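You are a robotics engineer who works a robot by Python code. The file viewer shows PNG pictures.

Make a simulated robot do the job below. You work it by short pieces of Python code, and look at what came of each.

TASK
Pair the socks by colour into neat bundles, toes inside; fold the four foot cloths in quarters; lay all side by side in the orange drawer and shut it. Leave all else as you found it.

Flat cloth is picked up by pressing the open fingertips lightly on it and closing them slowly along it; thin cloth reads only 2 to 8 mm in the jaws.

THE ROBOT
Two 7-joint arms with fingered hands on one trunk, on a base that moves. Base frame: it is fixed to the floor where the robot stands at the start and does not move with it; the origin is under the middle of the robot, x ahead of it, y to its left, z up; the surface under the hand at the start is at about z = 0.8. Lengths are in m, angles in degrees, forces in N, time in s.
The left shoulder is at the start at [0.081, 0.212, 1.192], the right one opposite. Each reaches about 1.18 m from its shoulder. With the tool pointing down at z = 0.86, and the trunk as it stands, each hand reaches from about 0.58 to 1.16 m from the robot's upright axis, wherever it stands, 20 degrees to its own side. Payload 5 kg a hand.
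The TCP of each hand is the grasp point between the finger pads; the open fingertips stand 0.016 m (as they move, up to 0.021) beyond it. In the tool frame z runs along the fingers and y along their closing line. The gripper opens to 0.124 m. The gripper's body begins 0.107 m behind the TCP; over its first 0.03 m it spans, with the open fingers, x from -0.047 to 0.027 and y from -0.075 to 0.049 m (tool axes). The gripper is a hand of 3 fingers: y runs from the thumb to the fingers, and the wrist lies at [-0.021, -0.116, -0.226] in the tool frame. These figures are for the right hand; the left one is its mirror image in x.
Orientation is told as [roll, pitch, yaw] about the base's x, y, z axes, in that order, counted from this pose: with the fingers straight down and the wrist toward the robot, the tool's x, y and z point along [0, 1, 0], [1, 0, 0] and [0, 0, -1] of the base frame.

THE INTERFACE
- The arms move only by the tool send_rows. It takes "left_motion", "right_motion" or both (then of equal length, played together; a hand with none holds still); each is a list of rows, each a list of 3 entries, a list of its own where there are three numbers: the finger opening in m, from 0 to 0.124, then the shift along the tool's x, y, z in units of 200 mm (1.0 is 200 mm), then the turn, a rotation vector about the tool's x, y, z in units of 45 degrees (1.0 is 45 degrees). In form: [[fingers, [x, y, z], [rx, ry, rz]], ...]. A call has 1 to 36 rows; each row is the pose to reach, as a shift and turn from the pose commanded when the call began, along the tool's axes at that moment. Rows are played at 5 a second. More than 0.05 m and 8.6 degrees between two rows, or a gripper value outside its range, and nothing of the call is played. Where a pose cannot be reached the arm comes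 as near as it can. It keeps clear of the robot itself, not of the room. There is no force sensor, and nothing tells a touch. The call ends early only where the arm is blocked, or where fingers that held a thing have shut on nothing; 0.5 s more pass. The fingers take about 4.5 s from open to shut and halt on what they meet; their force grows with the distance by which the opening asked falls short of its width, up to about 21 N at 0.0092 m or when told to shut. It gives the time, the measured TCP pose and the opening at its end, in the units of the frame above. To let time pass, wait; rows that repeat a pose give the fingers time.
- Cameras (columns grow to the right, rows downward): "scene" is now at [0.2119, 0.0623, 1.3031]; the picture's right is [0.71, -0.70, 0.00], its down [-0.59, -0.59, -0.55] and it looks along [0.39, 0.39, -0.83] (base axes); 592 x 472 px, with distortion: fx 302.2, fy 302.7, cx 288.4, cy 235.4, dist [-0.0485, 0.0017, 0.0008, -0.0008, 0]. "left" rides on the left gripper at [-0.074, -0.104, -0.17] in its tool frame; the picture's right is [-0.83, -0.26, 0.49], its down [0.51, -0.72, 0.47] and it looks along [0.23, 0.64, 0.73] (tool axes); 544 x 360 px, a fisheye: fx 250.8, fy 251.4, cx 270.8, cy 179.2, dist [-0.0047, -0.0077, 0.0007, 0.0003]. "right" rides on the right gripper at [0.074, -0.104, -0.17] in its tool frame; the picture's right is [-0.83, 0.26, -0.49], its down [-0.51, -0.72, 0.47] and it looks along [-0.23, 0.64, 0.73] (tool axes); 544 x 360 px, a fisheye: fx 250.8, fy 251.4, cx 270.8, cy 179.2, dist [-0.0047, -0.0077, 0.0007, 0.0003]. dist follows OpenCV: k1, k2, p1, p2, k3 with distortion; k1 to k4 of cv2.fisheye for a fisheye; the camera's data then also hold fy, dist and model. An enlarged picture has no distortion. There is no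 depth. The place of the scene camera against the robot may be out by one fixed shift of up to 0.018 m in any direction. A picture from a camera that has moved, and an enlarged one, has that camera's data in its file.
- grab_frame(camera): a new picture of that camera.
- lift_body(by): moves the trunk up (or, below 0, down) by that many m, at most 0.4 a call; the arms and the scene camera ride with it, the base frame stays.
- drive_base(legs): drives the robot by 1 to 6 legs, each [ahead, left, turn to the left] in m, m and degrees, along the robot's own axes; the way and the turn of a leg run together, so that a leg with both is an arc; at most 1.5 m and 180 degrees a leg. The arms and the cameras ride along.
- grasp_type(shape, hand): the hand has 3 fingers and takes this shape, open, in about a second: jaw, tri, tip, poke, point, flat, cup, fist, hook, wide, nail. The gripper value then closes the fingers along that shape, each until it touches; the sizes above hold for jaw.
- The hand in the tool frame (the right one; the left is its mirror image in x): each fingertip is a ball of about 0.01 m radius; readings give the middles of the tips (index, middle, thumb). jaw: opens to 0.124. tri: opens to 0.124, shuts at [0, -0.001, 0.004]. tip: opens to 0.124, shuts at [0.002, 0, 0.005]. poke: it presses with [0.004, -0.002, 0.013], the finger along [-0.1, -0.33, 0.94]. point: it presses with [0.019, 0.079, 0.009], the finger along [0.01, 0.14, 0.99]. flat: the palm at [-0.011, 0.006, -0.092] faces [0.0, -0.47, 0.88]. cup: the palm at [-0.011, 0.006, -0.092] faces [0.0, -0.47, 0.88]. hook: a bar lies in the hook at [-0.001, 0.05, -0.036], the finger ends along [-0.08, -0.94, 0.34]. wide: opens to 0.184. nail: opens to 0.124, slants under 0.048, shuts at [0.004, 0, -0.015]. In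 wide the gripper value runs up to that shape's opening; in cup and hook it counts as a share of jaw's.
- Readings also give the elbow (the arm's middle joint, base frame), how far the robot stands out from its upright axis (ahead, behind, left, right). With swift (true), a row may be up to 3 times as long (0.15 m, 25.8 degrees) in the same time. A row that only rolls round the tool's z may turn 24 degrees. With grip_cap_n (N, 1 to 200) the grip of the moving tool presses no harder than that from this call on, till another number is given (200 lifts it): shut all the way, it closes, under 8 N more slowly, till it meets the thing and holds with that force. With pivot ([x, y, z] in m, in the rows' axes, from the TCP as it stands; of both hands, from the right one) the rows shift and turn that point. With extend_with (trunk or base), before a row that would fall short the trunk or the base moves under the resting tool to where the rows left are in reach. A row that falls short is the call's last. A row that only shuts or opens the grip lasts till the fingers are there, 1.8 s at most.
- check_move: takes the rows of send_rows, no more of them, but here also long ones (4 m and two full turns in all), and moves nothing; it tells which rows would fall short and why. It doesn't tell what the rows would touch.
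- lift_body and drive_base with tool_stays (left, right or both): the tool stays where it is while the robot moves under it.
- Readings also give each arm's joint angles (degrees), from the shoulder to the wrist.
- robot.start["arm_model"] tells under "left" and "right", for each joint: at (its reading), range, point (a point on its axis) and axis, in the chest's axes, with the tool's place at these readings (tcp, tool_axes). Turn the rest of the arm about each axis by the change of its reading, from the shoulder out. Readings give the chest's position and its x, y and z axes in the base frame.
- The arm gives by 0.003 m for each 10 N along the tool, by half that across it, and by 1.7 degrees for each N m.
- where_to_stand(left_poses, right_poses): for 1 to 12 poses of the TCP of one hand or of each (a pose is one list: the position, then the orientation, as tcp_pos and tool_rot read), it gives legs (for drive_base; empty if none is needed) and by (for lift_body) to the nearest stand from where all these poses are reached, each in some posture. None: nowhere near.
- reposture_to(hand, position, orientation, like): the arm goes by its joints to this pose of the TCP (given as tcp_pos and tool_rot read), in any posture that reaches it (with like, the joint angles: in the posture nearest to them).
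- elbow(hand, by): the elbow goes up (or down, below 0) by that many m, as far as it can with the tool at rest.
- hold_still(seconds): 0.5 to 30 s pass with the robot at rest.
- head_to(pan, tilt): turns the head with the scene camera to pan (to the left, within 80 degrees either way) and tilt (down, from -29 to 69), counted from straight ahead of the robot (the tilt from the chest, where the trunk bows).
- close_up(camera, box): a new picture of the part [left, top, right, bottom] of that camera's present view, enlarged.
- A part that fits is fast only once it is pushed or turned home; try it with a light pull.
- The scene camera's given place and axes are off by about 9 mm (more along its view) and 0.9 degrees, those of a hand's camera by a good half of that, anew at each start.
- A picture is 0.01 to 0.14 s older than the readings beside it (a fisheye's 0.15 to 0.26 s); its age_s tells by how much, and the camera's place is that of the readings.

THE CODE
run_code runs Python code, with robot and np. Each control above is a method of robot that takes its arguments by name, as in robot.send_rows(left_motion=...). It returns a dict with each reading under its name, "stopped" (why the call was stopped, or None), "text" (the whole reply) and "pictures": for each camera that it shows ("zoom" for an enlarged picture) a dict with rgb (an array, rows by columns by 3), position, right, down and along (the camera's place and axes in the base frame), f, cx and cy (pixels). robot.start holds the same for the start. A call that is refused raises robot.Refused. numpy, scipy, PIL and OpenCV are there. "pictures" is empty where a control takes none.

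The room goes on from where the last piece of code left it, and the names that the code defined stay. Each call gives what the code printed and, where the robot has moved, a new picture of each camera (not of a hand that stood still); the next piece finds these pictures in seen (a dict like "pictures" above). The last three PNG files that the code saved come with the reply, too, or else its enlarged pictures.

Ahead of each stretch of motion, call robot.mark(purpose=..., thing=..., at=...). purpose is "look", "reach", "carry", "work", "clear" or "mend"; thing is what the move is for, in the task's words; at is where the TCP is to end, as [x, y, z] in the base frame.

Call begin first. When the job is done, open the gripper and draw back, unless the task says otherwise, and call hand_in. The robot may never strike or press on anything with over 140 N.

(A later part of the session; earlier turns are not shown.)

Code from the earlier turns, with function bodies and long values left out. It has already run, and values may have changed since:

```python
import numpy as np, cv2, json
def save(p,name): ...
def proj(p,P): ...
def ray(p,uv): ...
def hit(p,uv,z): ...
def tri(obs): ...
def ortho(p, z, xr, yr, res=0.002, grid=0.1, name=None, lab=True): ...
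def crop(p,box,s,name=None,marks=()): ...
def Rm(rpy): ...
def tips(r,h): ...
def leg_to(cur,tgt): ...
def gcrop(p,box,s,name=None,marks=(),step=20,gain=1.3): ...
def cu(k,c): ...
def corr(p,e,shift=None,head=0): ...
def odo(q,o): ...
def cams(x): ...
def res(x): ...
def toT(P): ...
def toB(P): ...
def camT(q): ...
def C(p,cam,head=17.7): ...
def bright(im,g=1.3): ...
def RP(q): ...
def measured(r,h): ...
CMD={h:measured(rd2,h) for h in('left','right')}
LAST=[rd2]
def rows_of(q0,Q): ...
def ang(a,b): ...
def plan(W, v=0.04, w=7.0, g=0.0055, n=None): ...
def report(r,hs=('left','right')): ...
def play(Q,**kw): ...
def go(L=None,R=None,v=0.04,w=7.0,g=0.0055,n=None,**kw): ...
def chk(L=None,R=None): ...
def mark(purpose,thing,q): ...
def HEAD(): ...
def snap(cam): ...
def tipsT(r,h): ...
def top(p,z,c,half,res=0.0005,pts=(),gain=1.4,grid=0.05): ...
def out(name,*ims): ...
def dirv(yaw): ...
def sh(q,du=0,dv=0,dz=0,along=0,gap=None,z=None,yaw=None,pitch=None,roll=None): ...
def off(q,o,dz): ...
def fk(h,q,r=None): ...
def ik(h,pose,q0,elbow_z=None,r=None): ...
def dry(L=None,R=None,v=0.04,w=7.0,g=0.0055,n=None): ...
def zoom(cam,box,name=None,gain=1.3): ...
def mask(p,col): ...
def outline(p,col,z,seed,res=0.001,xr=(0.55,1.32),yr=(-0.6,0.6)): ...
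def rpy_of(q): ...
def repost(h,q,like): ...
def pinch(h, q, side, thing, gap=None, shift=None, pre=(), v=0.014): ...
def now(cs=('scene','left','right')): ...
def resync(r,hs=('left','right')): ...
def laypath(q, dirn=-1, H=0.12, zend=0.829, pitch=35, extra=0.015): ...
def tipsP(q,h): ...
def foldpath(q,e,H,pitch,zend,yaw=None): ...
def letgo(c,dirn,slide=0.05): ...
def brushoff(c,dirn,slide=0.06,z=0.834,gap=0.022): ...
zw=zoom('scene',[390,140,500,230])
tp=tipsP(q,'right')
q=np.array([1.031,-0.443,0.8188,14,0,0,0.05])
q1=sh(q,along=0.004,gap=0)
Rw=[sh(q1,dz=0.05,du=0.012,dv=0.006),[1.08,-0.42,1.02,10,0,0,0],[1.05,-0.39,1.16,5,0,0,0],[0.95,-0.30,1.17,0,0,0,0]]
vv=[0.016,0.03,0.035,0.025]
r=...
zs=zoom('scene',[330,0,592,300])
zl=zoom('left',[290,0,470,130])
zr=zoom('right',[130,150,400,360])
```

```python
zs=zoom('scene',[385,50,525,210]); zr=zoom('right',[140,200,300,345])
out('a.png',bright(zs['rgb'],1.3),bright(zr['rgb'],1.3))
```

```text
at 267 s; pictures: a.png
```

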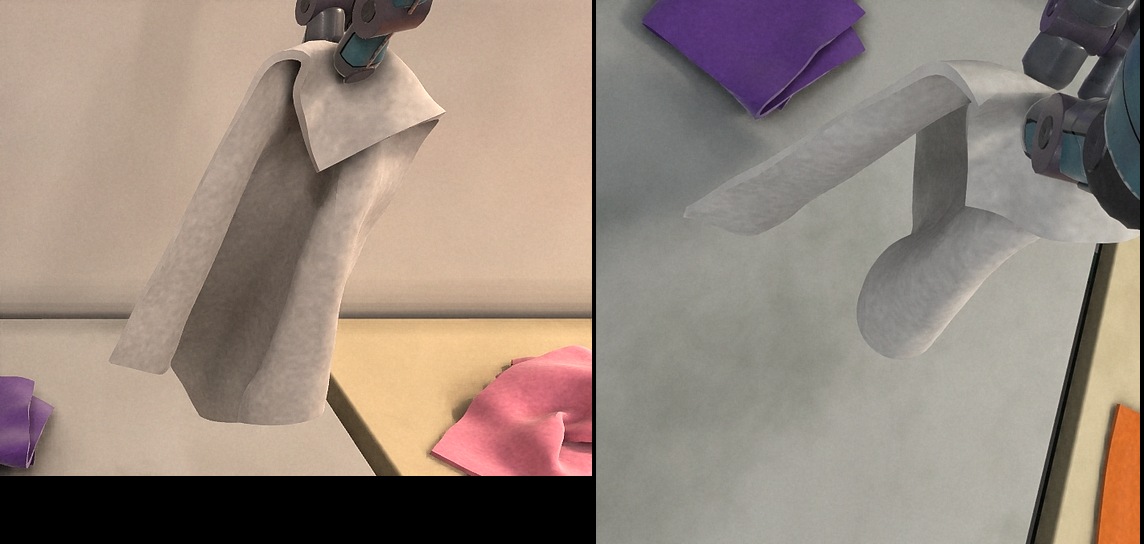

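```python
B,e=tri([(zs,(110,360)),(zr,(87,215))]); print('B',B,e)
print('curl',tri([(zs,(163,373)),(zr,(156,235))]))
print('edge top',tri([(zs,(268,64)),(zr,(345,62))]))
print('tip A',tri([(zs,(318,171)),(zr,(372,207))]))
print('right lobe',tri([(zs,(290,424)),(zr,(295,357))]))
print(zs['position'],zr['position'])
```

```text
B [ 0.9093 -0.2101  1.004 ] [array([2.1, 0.8]), array([-1.7, -2.6])]
curl (array([ 0.9132, -0.244 ,  0.9925]), [array([-3.7, -1.2]), array([2.7, 4.3])])
edge top (array([ 0.95  , -0.2595,  1.1585]), [array([-2.2, -0.6]), array([1.9, 2.9])])
tip A (array([ 0.9292, -0.2985,  1.1119]), [array([-0.1, -0. ]), array([0.1, 0.1])])
right lobe (array([ 0.8949, -0.3333,  0.9638]), [array([2.1, 0.3]), array([-1.4, -2. ])])
[ 0.4743 -0.0175  1.3141] [ 0.8519 -0.2242  1.3433]
at 267 s; pictures: none, as the robot has not moved
```

```python
gB=np.array([0.915,-0.227,1.022,8,8,-72,0.052])
def back(q,d): 
    q=np.array(q,float); q[:3]-=d*RP(q)[:,2]; return q
Lw=[[0.97,0.17,0.975,-18,0,-28,0.05],back(gB,0.15)+[0,0,-0.02,-3,-2,10,0],back(gB,0.06)]
mark('reach','white foot cloth',gB)
if dry(L=Lw+[gB],v=0.04,w=8): r=go(L=Lw,v=[0.04,0.04,0.03],w=8)
print(r['left_joint angles'])
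zs=zoom('scene',[340,70,500,210]); zr=zoom('right',[100,200,280,360]); zl=zoom('left',[200,90,420,310])
for z_ in(zs,zr,zl):
    z_['im']=bright(z_['rgb'],1.3).copy()
    for u in proj(z_,np.array([B]+[t[:3] for t in tipsP(gB,'left')])): cv2.circle(z_['im'],(int(u[0]),int(u[1])),4,(0,255,0),1)
out('a.png',zs['im'],zr['im'],zl['im'])
```

```text
16 rows: every row is in reach
left t=271.5 pos [ 0.9105 -0.1707  1.0393] ypr [  8.    8.2 -72.1] gap 0.0523 err mm [ 0.9 -0.6 -1.1] tip bottoms [1.0309 1.008  1.0332]
[92.0, 35.2, -70.6, 123.4, 23.3, -49.0, 135.8]
at 272 s; pictures: scene, left, a.png
```

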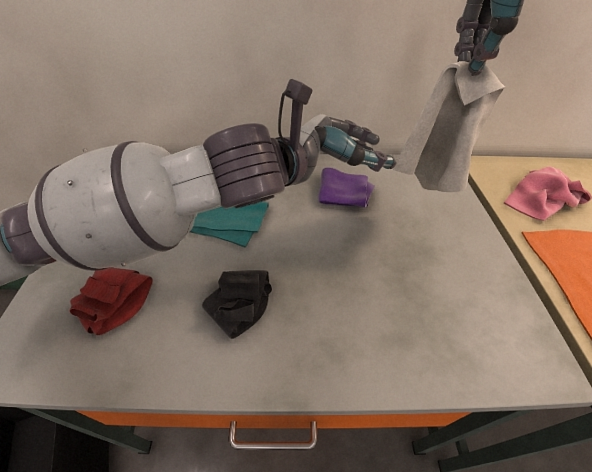

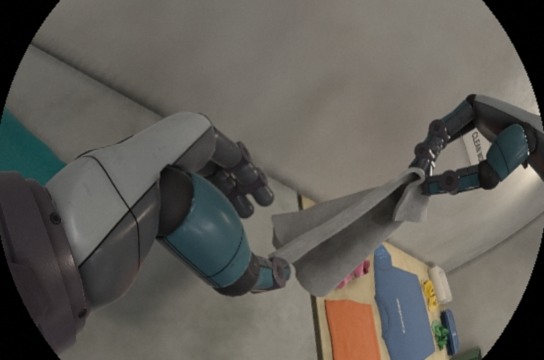

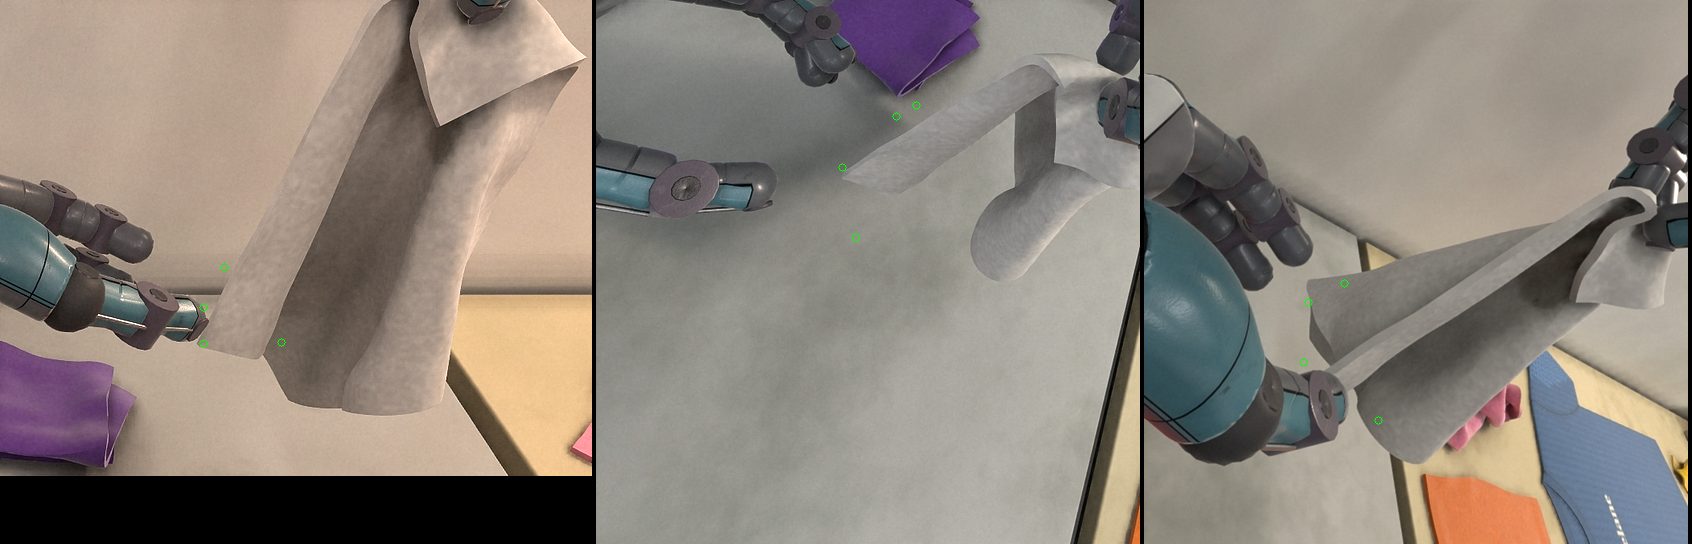

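```python
gB=np.array([0.913,-0.225,1.019,8,8,-72,0.04])
mark('reach','white foot cloth',gB)
r=go(L=[gB,sh(gB,gap=0),sh(gB,gap=0)],n=[4,8,2],grip_cap_n=12)
zs=zoom('scene',[340,70,500,210]); zr=zoom('right',[100,200,280,360]); zl=zoom('left',[200,110,460,330])
out('a.png',bright(zs['rgb']),bright(zr['rgb']),bright(zl['rgb']))
```

```text
left t=278.6 pos [ 0.9135 -0.226   1.0186] ypr [  8.    8.2 -72.1] gap 0.0062 err mm [ 0.5 -1.  -0.4] tip bottoms [1.0143 0.9911 1.0095]
at 279 s; pictures: scene, left, a.png
```

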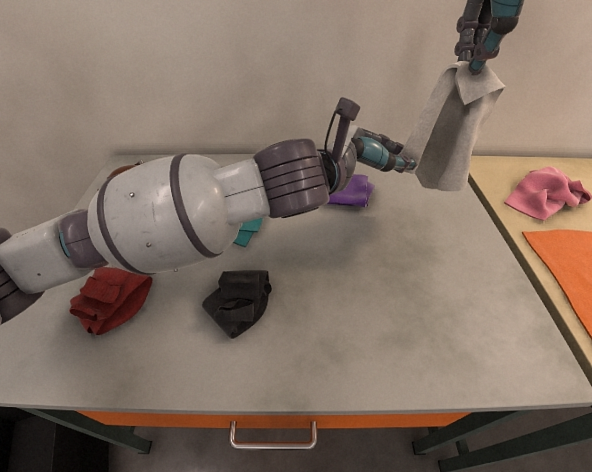

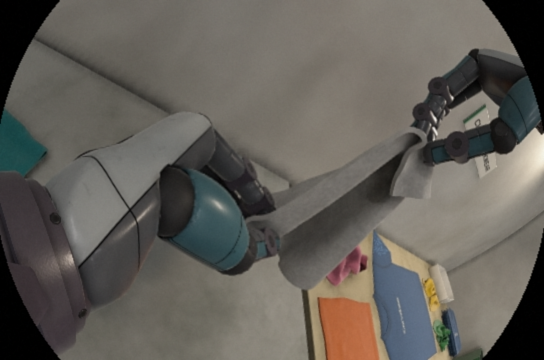

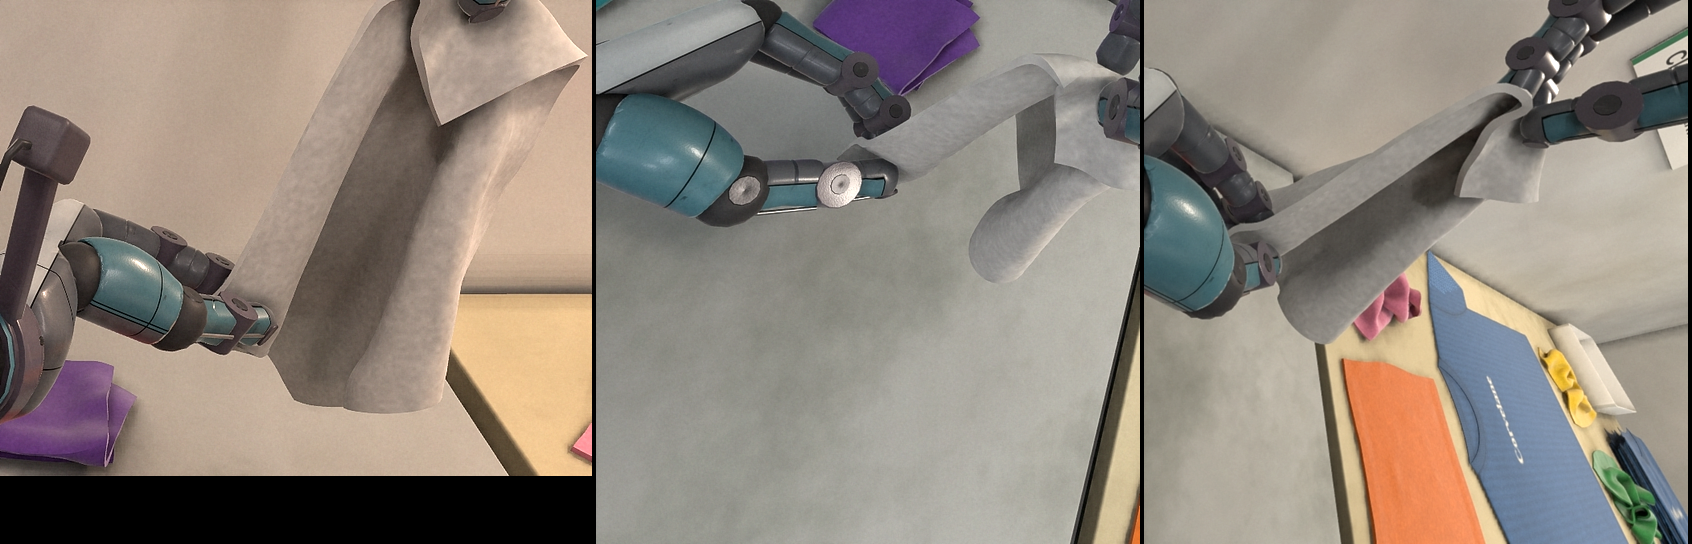

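```python
Lw=[[0.918,-0.178,1.04,5,5,-45,0],[0.93,-0.150,1.095,0,0,-6,0]]
Rw=[[0.942,-0.315,1.128,0,0,20,0],[0.93,-0.325,1.072,0,0,42,0]]
mark('work','white foot cloth',Lw[-1])
if dry(Lw,Rw,v=0.02,w=6): r=go(Lw,Rw,v=0.02,w=6)
zs=zoom('scene',[320,60,520,260]); zr=zoom('right',[60,100,330,360]); zl=zoom('left',[200,100,500,360])
out('a.png',bright(zs['rgb']),bright(zr['rgb']),bright(zl['rgb']))
```

```text
12 rows: every row is in reach
left t=282.3 pos [ 0.9309 -0.1509  1.0947] ypr [ 0.  0. -6.] gap 0.0067 err mm [ 0.9 -0.9 -0.3] tip bottoms [1.0815 1.0801 1.082 ]
right t=282.3 pos [ 0.9306 -0.3258  1.0718] ypr [ 0.   0.1 41.9] gap 0.0074 err mm [ 0.6 -0.8 -0.2] tip bottoms [1.0644 1.0488 1.0618]
at 283 s; pictures: scene, right, left, a.png
```

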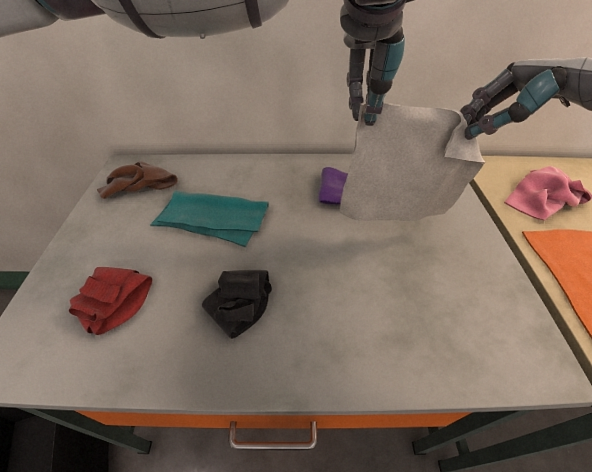

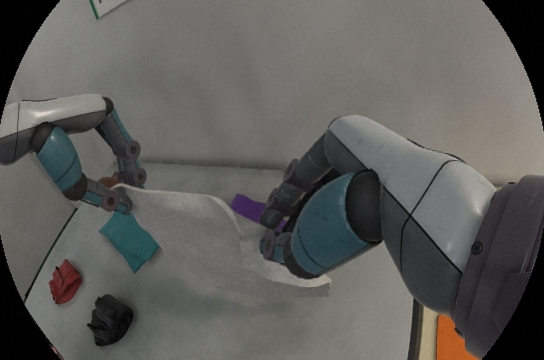

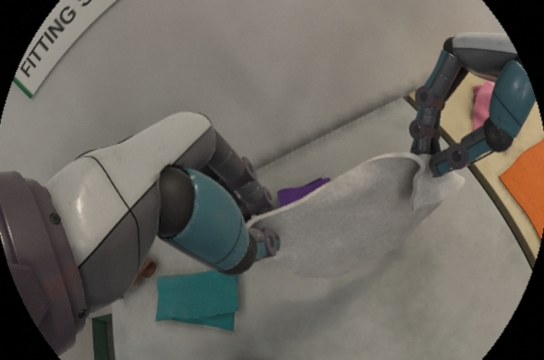

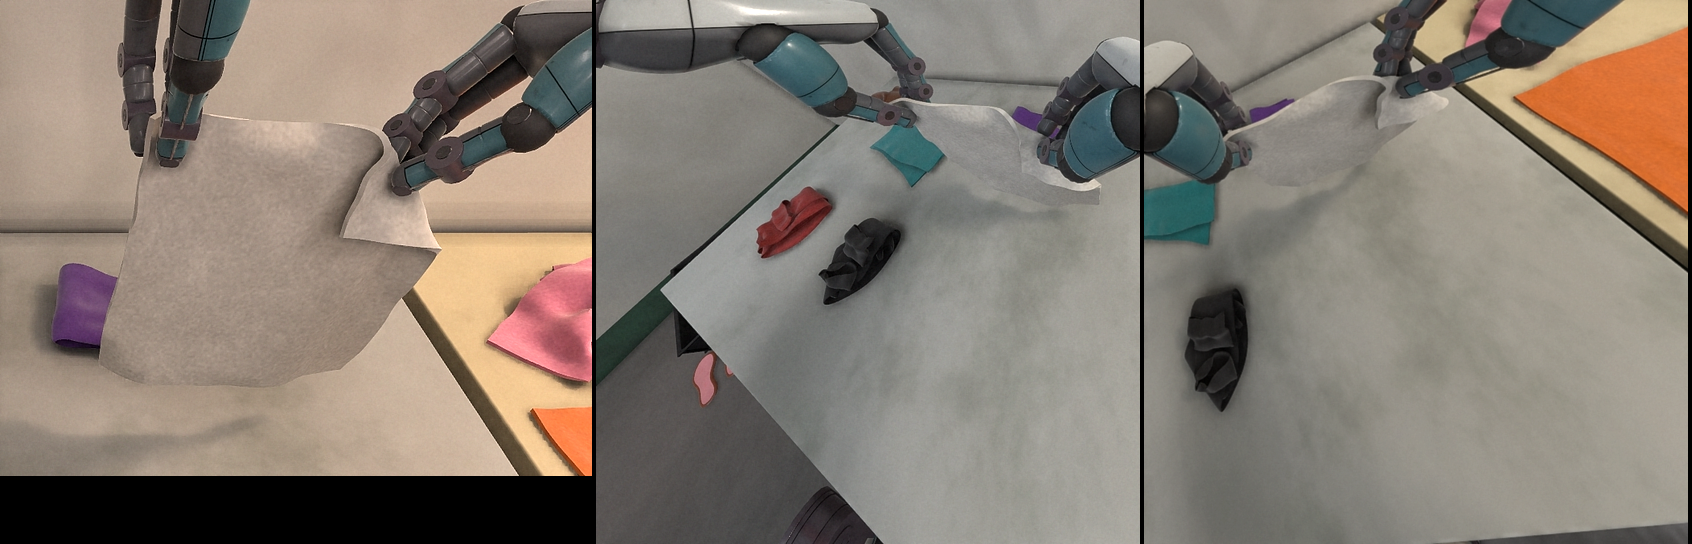

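```python
Lw=[[0.938,-0.168,1.14,0,0,8,0],[0.945,-0.20,1.175,0,0,22,0]]
Rw=[[0.927,-0.305,1.04,0,0,62,0],[0.922,-0.268,1.02,0,0,78,0]]
e=np.array(Rw[-1]); o1=sh(e,gap=0.055); o2=sh(back(e,0.115),gap=0.06)
mark('work','white foot cloth',o2)
Lw2=Lw+[Lw[-1]]*2; Rw2=Rw+[back(o1,0.012),o2]; nn=[4,4,8,5]
if dry(Lw2,Rw2,n=nn): r=go(Lw2,Rw2,n=nn)
r=robot.hold_still(seconds=1.0)
zs=zoom('scene',[360,40,560,240]); zr=zoom('right',[60,60,330,330]); zl=zoom('left',[200,150,440,360])
out('a.png',bright(zs['rgb']),bright(zr['rgb']),bright(zl['rgb']))
```

```text
21 rows: every row is in reach
left t=288.8 pos [ 0.9459 -0.2011  1.1744] ypr [-0.1 -0.2 21.9] gap 0.0067 err mm [ 0.9 -1.1 -0.6] tip bottoms [1.1576 1.1678 1.1619]
right t=288.8 pos [ 0.9221 -0.3816  1.044 ] ypr [ 0.1  0.1 78. ] gap 0.0557 err mm [ 0.1 -1.1  0.1] tip bottoms [1.0417 1.0174 1.0325]
at 291 s; pictures: scene, right, left, a.png
```

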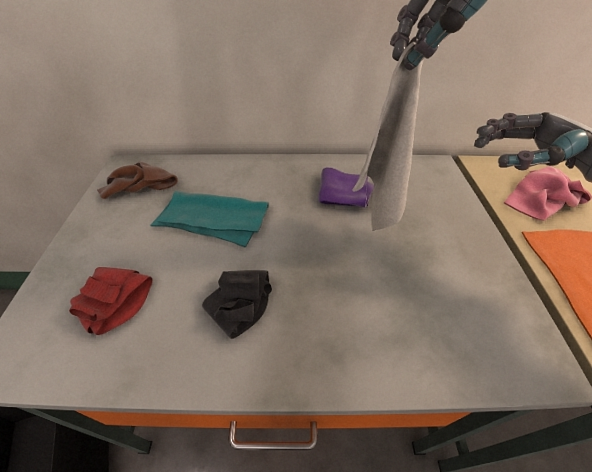

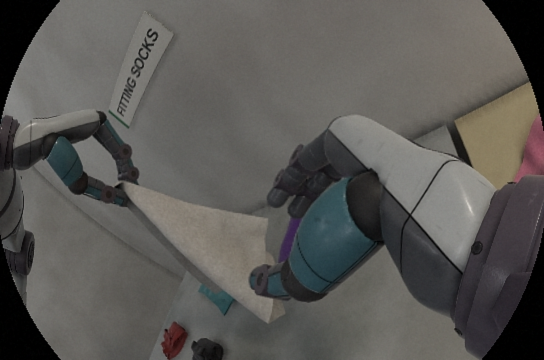

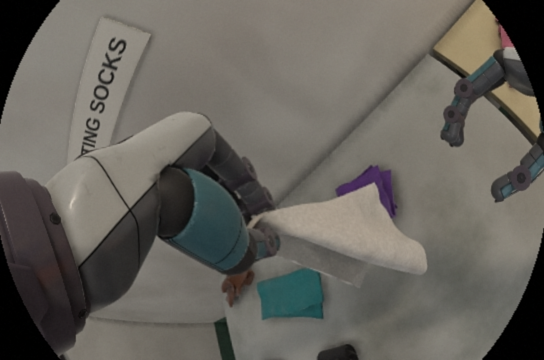

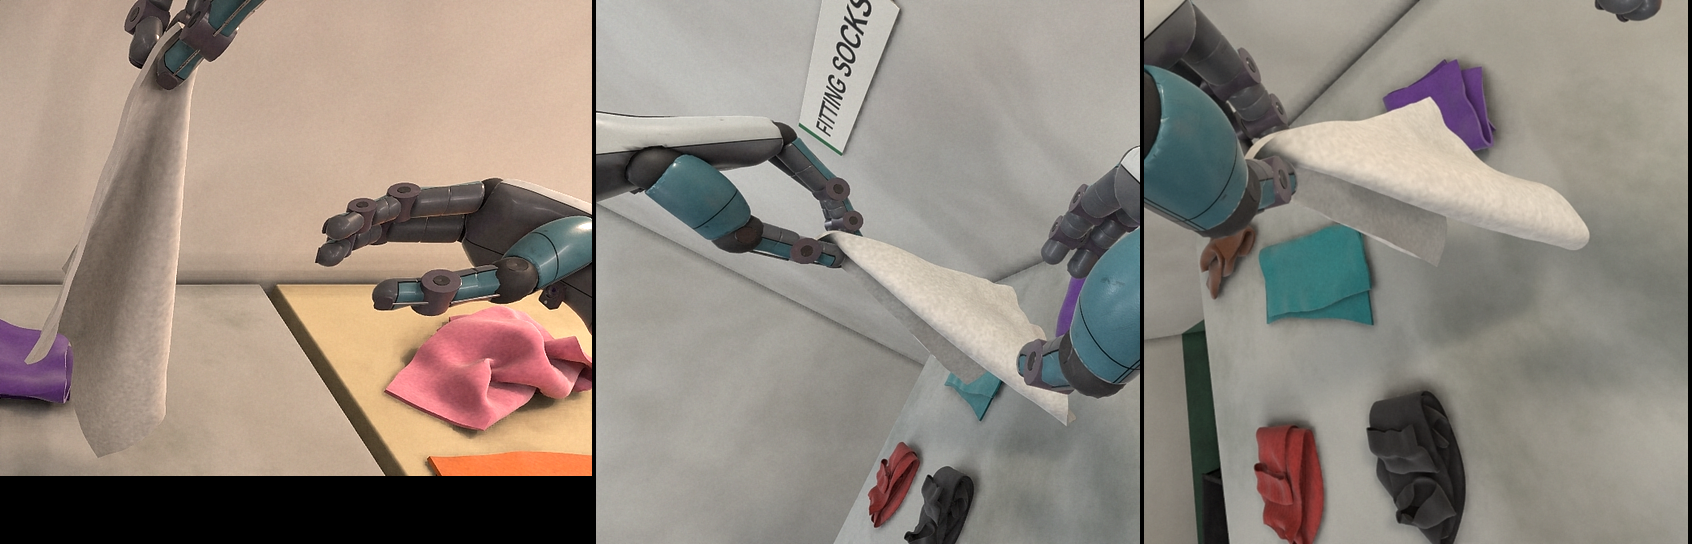

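```python
zr=zoom('right',[170,170,320,340]); zl=zoom('left',[290,160,440,310]); zs=zoom('scene',[335,110,435,240])
out('a.png',bright(zs['rgb']),bright(zr['rgb']),bright(zl['rgb']))
print(zl['position'],zr['position'])
```

```text
[ 0.8422 -0.3345  1.3058] [ 0.8254 -0.5353  1.1566]
at 294 s; pictures: a.png
```

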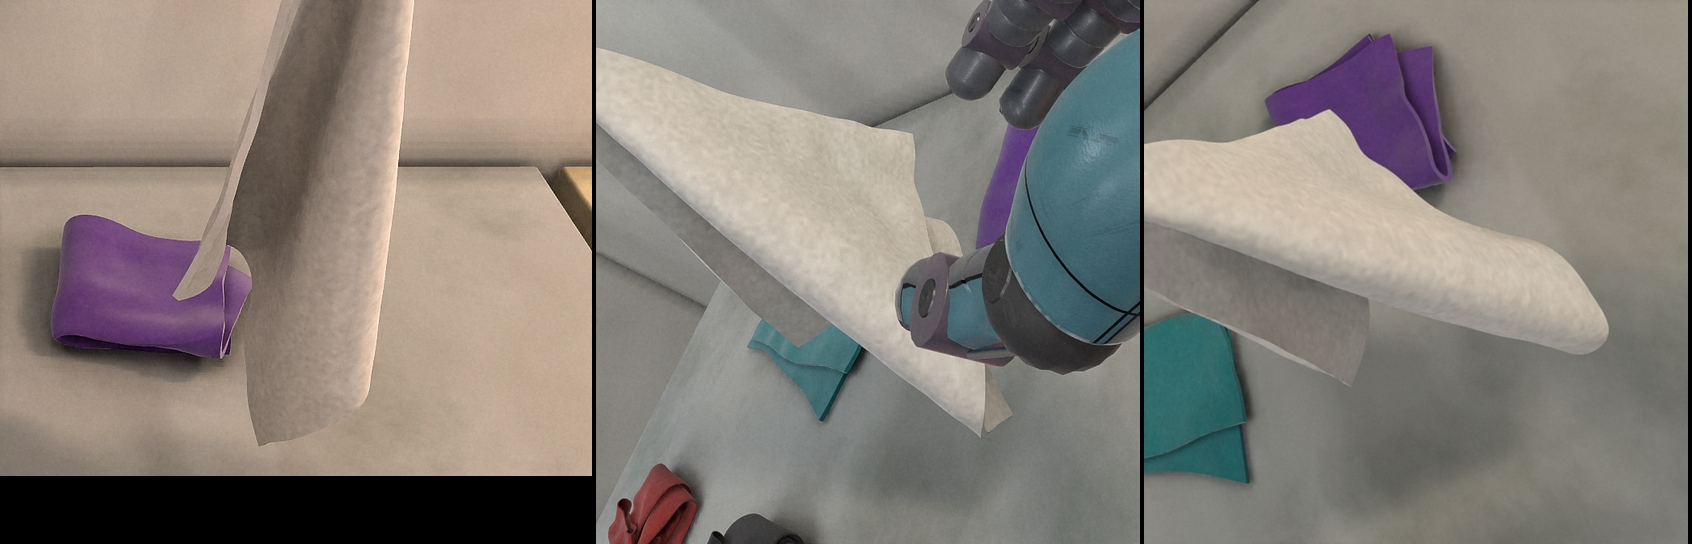

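```python
A,e=tri([(zr,(316,133)),(zl,(187,110))]); print('A',A,e)
print('C',tri([(zs,(176,299)),(zr,(203,346)),(zl,(208,385))]))
print('D',tri([(zs,(259,445)),(zr,(416,415))]))
print('lobe',tri([(zs,(364,402)),(zr,(385,435)),(zl,(455,345))]))
print('A edge up',tri([(zr,(180,103)),(zl,(60,145))]))
print('A bottom edge',tri([(zr,(322,195)),(zl,(225,160))]))
```

```text
A [ 1.0224 -0.2223  0.9841] [array([-0.8,  3.8]), array([-1.4, -4. ])]
C (array([ 0.9043, -0.1423,  0.9611]), [array([ 1.9, -0.6]), array([-0.1,  6.2]), array([-5.5, -5.1])])
D (array([ 0.911 , -0.2098,  0.8444]), [array([-0.4, -1.1]), array([0.5, 1.2])])
lobe (array([ 0.8831, -0.2461,  0.9035]), [array([-3.4,  3.8]), array([-8.7,  4.1]), array([  3.4, -11.9])])
A edge up (array([ 1.0095, -0.1829,  1.0581]), [array([-0.7,  2.8]), array([-1.1, -3.3])])
A bottom edge (array([ 0.9941, -0.2171,  0.9626]), [array([-0.2,  1. ]), array([-0.4, -1.1])])
at 294 s; pictures: none, as the robot has not moved
```

```python
c=CMD['left']
gA=np.array([0.963,-0.258,0.992,0,18,55,0.05])
Lw=[sh(c,yaw=-65)]; Rw=[back(gA,0.085)]
mark('reach','white foot cloth',gA)
if dry(Lw,Rw,w=5): r=go(Lw,Rw,w=5)
r=robot.hold_still(seconds=1.0)
zs=zoom('scene',[360,90,510,240]); zr=zoom('right',[150,150,350,350]); zl=zoom('left',[270,130,450,310])
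out('a.png',bright(zs['rgb']),bright(zr['rgb']),bright(zl['rgb']))
```

```text
13 rows: every row is in reach
left t=297.9 pos [ 0.9462 -0.1999  1.1738] ypr [-64.8   0.1  22.2] gap 0.0065 err mm [ 1.2  0.1 -1.2] tip bottoms [1.1569 1.1673 1.1615]
right t=297.9 pos [ 0.979  -0.3284  1.0384] ypr [-0.1 18.  54.9] gap 0.0497 err mm [ 0.9 -0.8  0. ] tip bottoms [1.0222 1.0024 1.037 ]
at 300 s; pictures: scene, right, left, a.png
```

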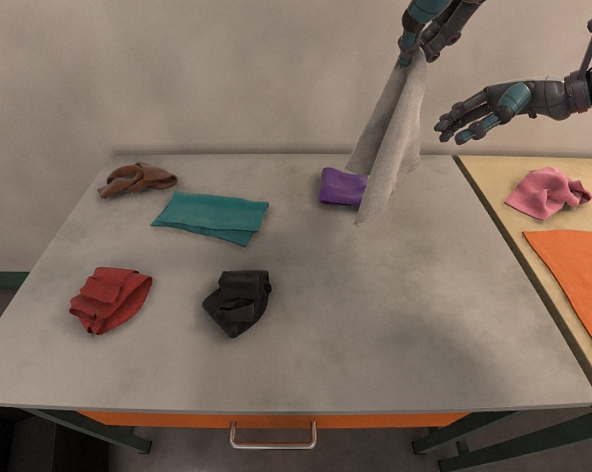

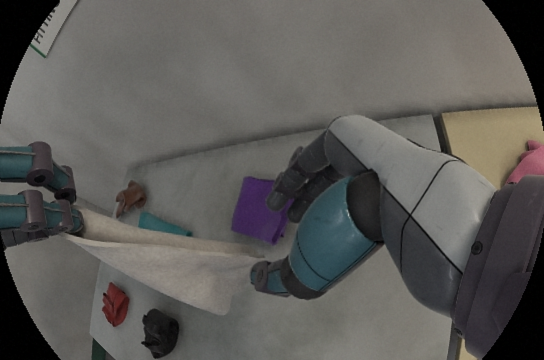

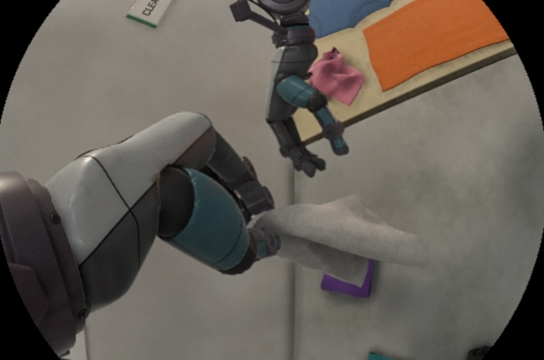

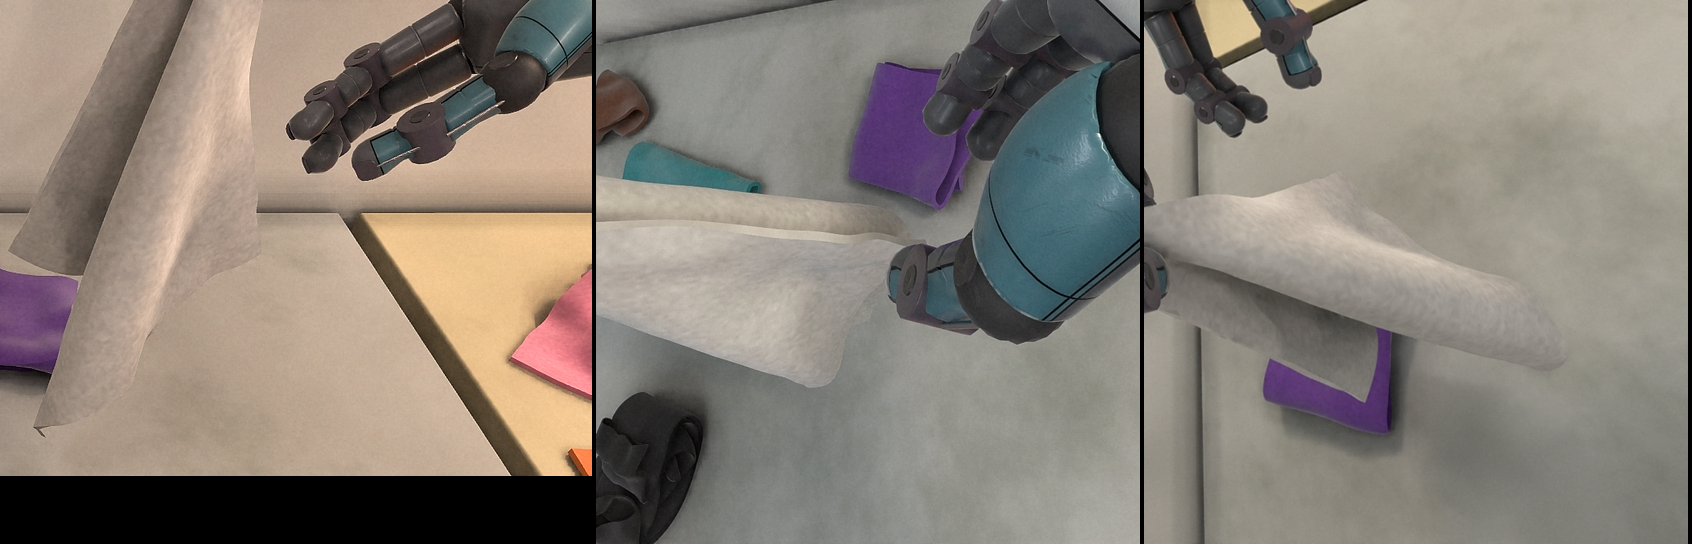

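```python
A,e=tri([(zs,(259,257)),(zl,(194,173))]); print('A',A,e, proj(zr,A))
print('edge up',tri([(zs,(251,150)),(zl,(120,195))]))
gA=np.r_[A+[0.003,0.022,0.006],0,15,55,0.045]; print(gA)
for z_ in(zs,zr,zl):
    z_['im']=bright(z_['rgb'],1.3).copy()
    for u in proj(z_,np.array([A]+[t[:3] for t in tipsP(gA,'right')])): cv2.circle(z_['im'],(int(u[0]),int(u[1])),4,(0,255,0),1)
out('a.png',zs['im'],zr['im'],zl['im'])
```

```text
A [ 0.9706 -0.2902  0.9633] [array([-13.2,  -3.1]), array([  3.6, -10.9])] [348.7565 241.2161]
edge up (array([ 0.9821, -0.2644,  1.0332]), [array([-15.7,  -4.9]), array([  5.7, -13.8])])
[ 0.9736 -0.2682  0.9693  0.     15.     55.      0.045 ]
at 300 s; pictures: a.png
```

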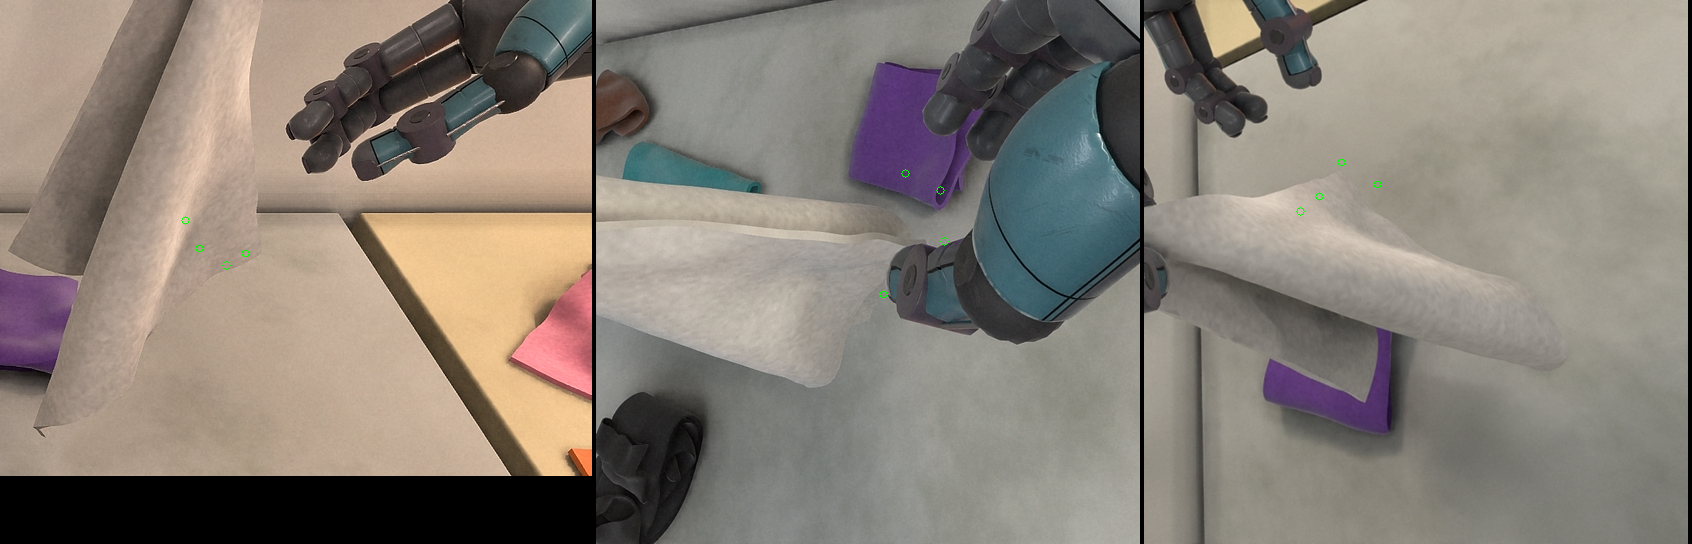

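```python
zs=zoom('scene',[380,120,460,200]); zr=zoom('right',[210,200,300,290]); zl=zoom('left',[320,170,400,250])
out('a.png',bright(zs['rgb'],1.5),bright(zr['rgb'],1.4),bright(zl['rgb'],1.5))
```

```text
at 300 s; pictures: a.png
```

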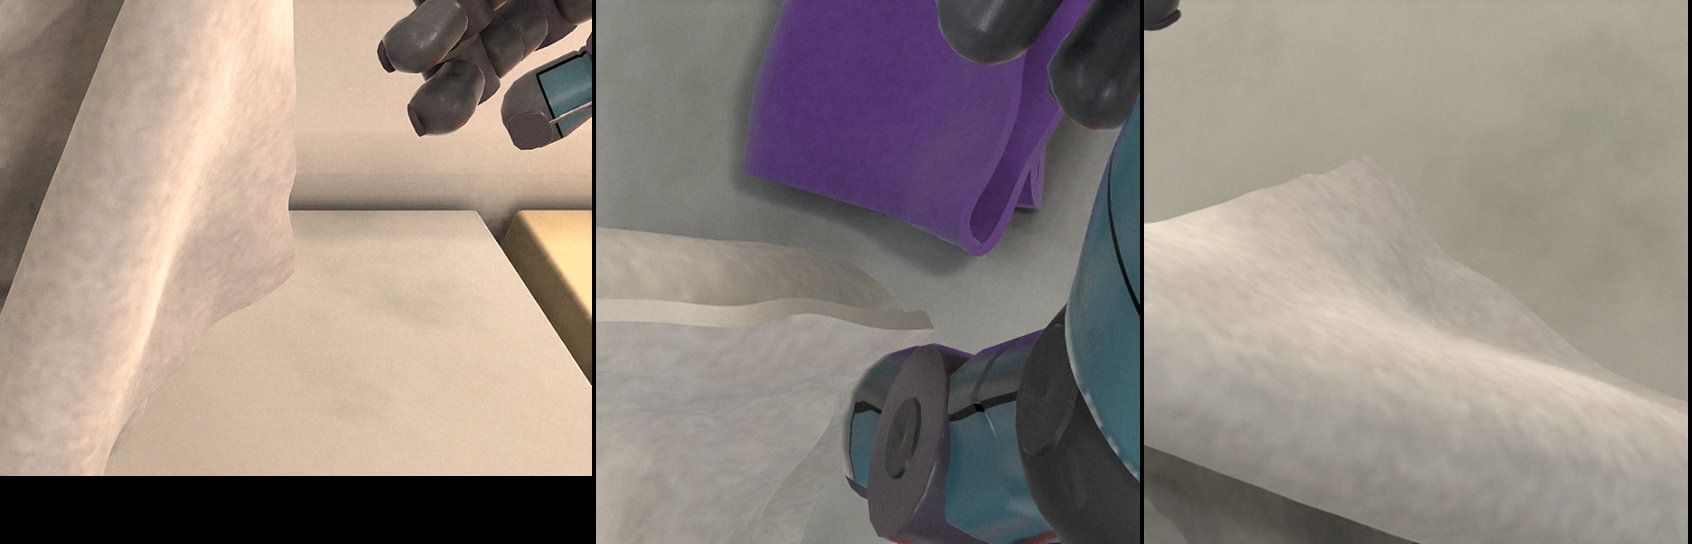

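```python
o=[(zs,(295,275)),(zr,(336,322)),(zl,(223,157))]
print(tri(o)); print(tri(o[:2])); print(tri(o[1:])); print(tri([o[0],o[2]]))
# check of the scene camera against the right fingertips
print(proj(zs,tipsT(LAST[0],'right')))
```

```text
(array([ 0.9694, -0.2819,  0.9712]), [array([-8.6, -4.8]), array([ 8.2, 13. ]), array([-3. , -3.5])])
(array([ 0.9696, -0.2826,  0.9719]), [array([-6. , -6.8]), array([ 9.9, 11.7])])
(array([ 0.9705, -0.2804,  0.971 ]), [array([3. , 7.5]), array([-5.4,  2.9])])
(array([ 0.9683, -0.2827,  0.9705]), [array([-5.8, -1.1]), array([ 1.9, -6.8])])
[[417.9581  34.6991]
 [443.3239  99.1996]
 [538.0702 101.4679]]
at 300 s; pictures: none, as the robot has not moved
```

```python
gA=np.array([0.967,-0.260,0.981,0,12,60,0.04])
mark('reach','white foot cloth',gA)
r=go(R=[sh(back(gA,0.04),gap=0.045),gA,sh(gA,gap=0),sh(gA,gap=0)],n=[3,3,8,2],grip_cap_n=12)
zs=zoom('scene',[360,90,510,240]); zr=zoom('right',[150,150,350,350]); zl=zoom('left',[270,130,450,310])
out('a.png',bright(zs['rgb']),bright(zr['rgb']),bright(zl['rgb']))
```

```text
right t=305.6 pos [ 0.9675 -0.2611  0.9806] ypr [ 0.2 12.1 59.9] gap 0.0089 err mm [ 0.5 -1.1 -0.4] tip bottoms [0.9741 0.9537 0.973 ]
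at 306 s; pictures: scene, right, a.png
```

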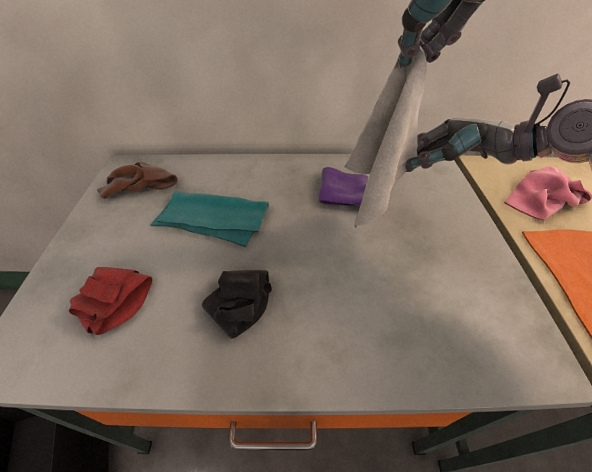

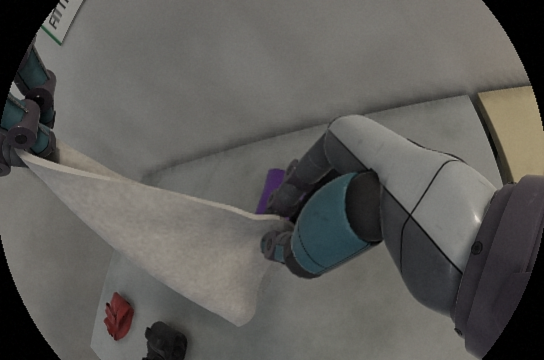

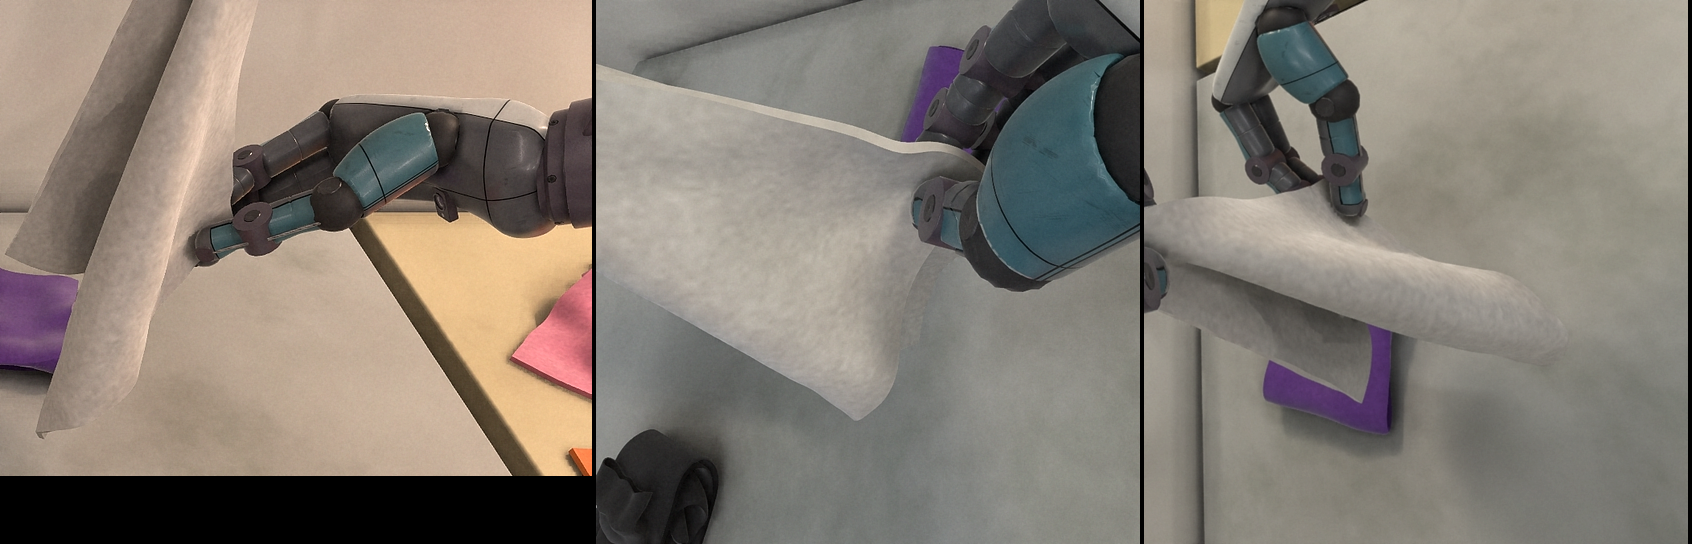

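```python
Lw=[[0.915,-0.205,1.14,-35,0,10,0],[0.86,-0.220,1.07,-4,0,-6,0]]
Rw=[[0.925,-0.355,1.015,0,8,32,0],[0.86,-0.424,1.07,3,0,0,0]]
mark('work','white foot cloth',Lw[-1])
if dry(Lw,Rw,v=0.022,w=6): r=go(Lw,Rw,v=0.022,w=6)
print(r['left_joint angles'],r['right_joint angles'])
zs=zoom('scene',[380,70,592,300]); zr=zoom('right',[60,100,330,360]); zl=zoom('left',[200,100,500,360])
out('a.png',bright(zs['rgb']),bright(zr['rgb']),bright(zl['rgb']))
```

```text
12 rows: every row is in reach
left t=309.8 pos [ 0.8598 -0.2202  1.0704] ypr [-4.2  0.1 -6. ] gap 0.0065 err mm [-0.2 -0.2  0.4] tip bottoms [1.0572 1.0558 1.059 ]
right t=309.8 pos [ 0.8607 -0.4252  1.0696] ypr [2.9 0.1 0.1] gap 0.0077 err mm [ 0.7 -1.2 -0.4] tip bottoms [1.0558 1.0567 1.0573]
[131.0, 12.3, -87.8, 110.7, 63.9, -88.4, 97.0] [86.7, 83.3, -40.2, 122.6, 74.7, -75.2, 35.2]
at 311 s; pictures: scene, right, left, a.png
```

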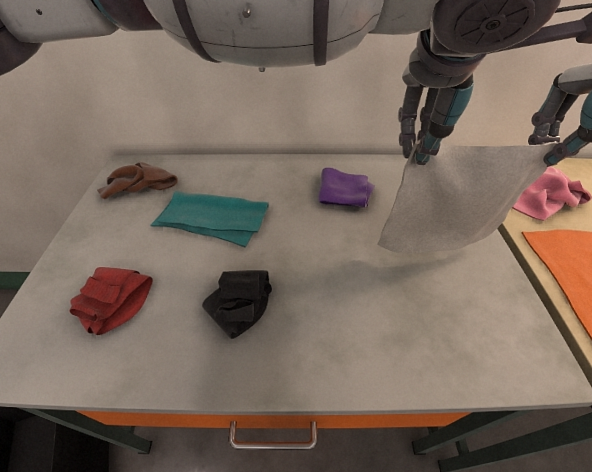

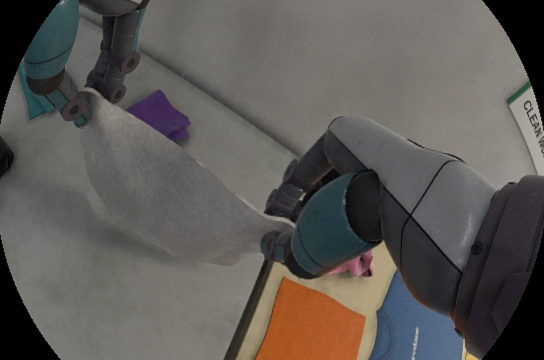

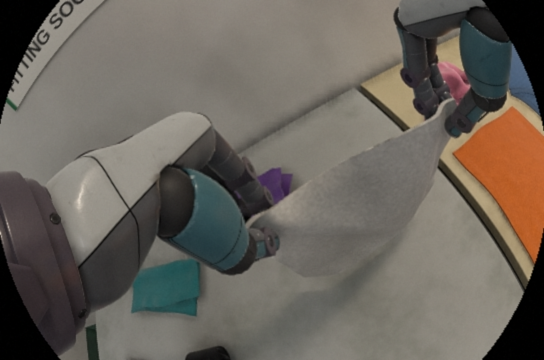

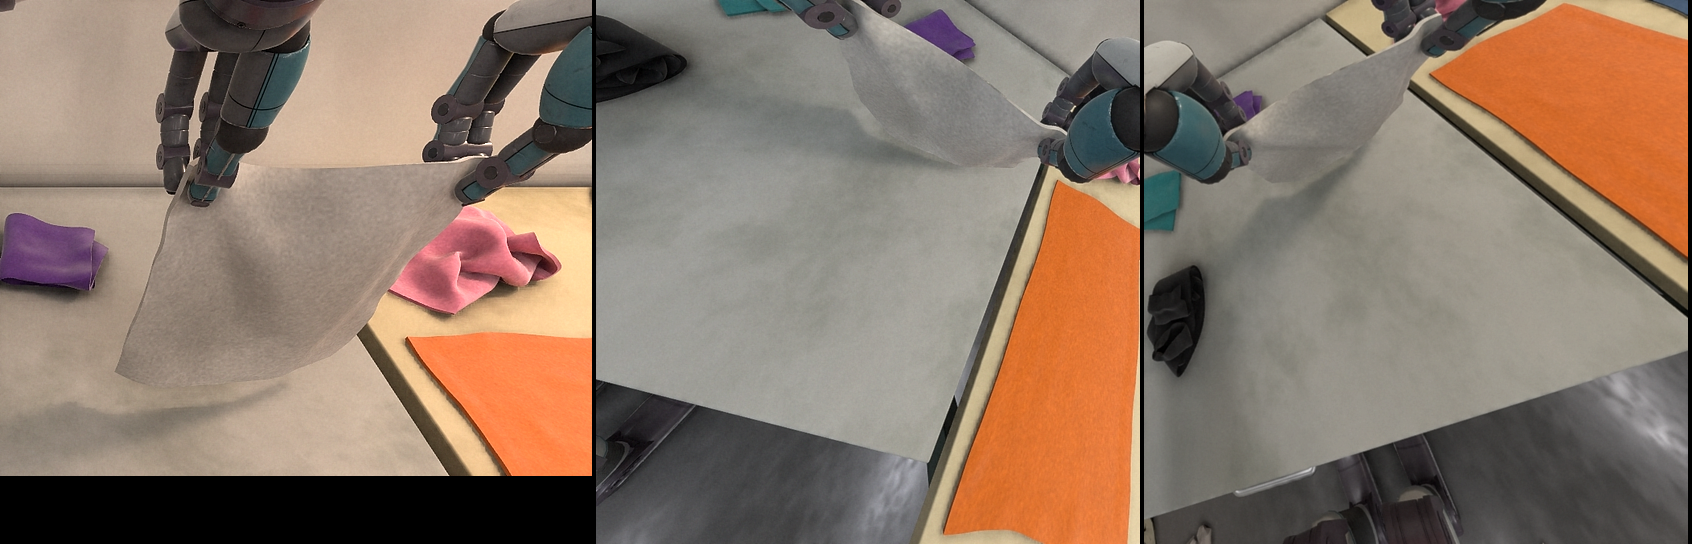

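```python
zs=zoom('scene',[365,130,565,280]); zr=zoom('right',[70,100,280,290]); zl=zoom('left',[250,90,460,300])
def stretch(im): 
    g=im.astype(float); lo,hi=np.percentile(g,1),np.percentile(g,99); return np.clip((g-lo)/(hi-lo)*255,0,255).astype(np.uint8)
out('a.png',stretch(zs['rgb']),stretch(zr['rgb']),stretch(zl['rgb']))
```

```text
at 314 s; pictures: a.png
```

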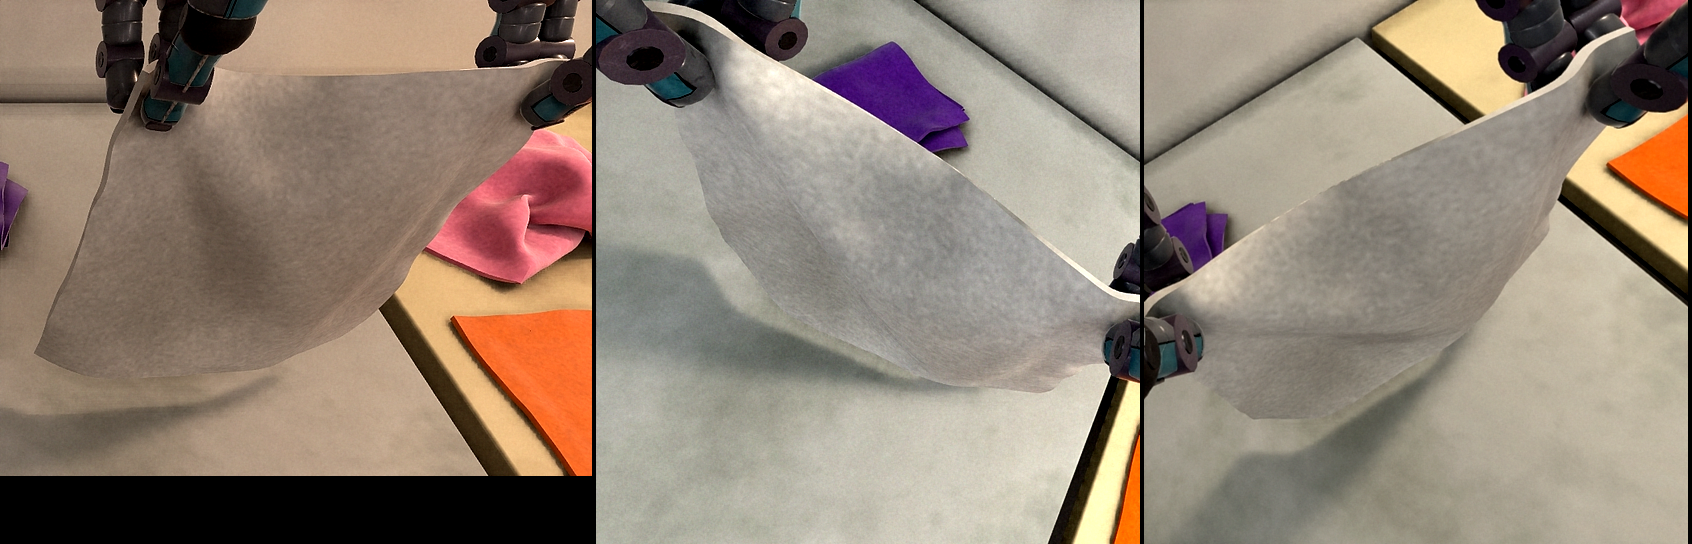

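```python
print('BL',tri([(zs,(35,353)),(zr,(126,240))]))
P,e=tri([(zs,(403,283)),(zl,(404,232))]); print('BR',P,e,proj(zr,P))
print('mid',tri([(zs,(250,368)),(zr,(320,378))]))
```

```text
BL (array([ 0.8657, -0.1953,  0.8637]), [array([-6.3, -9.5]), array([-1.1, 11.5])])
BR [ 0.867  -0.4358  0.92  ] [array([-0.6, -0.2]), array([0.7, 0. ])] [446.7533 395.2824]
mid (array([ 0.8547, -0.3562,  0.848 ]), [array([-1.8, -1.5]), array([0.1, 2.1])])
at 314 s; pictures: none, as the robot has not moved
```

```python
print(CMD)
p=snap('scene'); 
from PIL import Image
Image.fromarray(p['rgb']).save('a.png')
```

```text
{'left': array([ 0.86, -0.22,  1.07, -4.  ,  0.  , -6.  ,  0.  ]), 'right': array([ 0.86 , -0.424,  1.07 ,  3.   ,  0.   ,  0.   ,  0.   ])}
at 314 s; pictures: a.png
```

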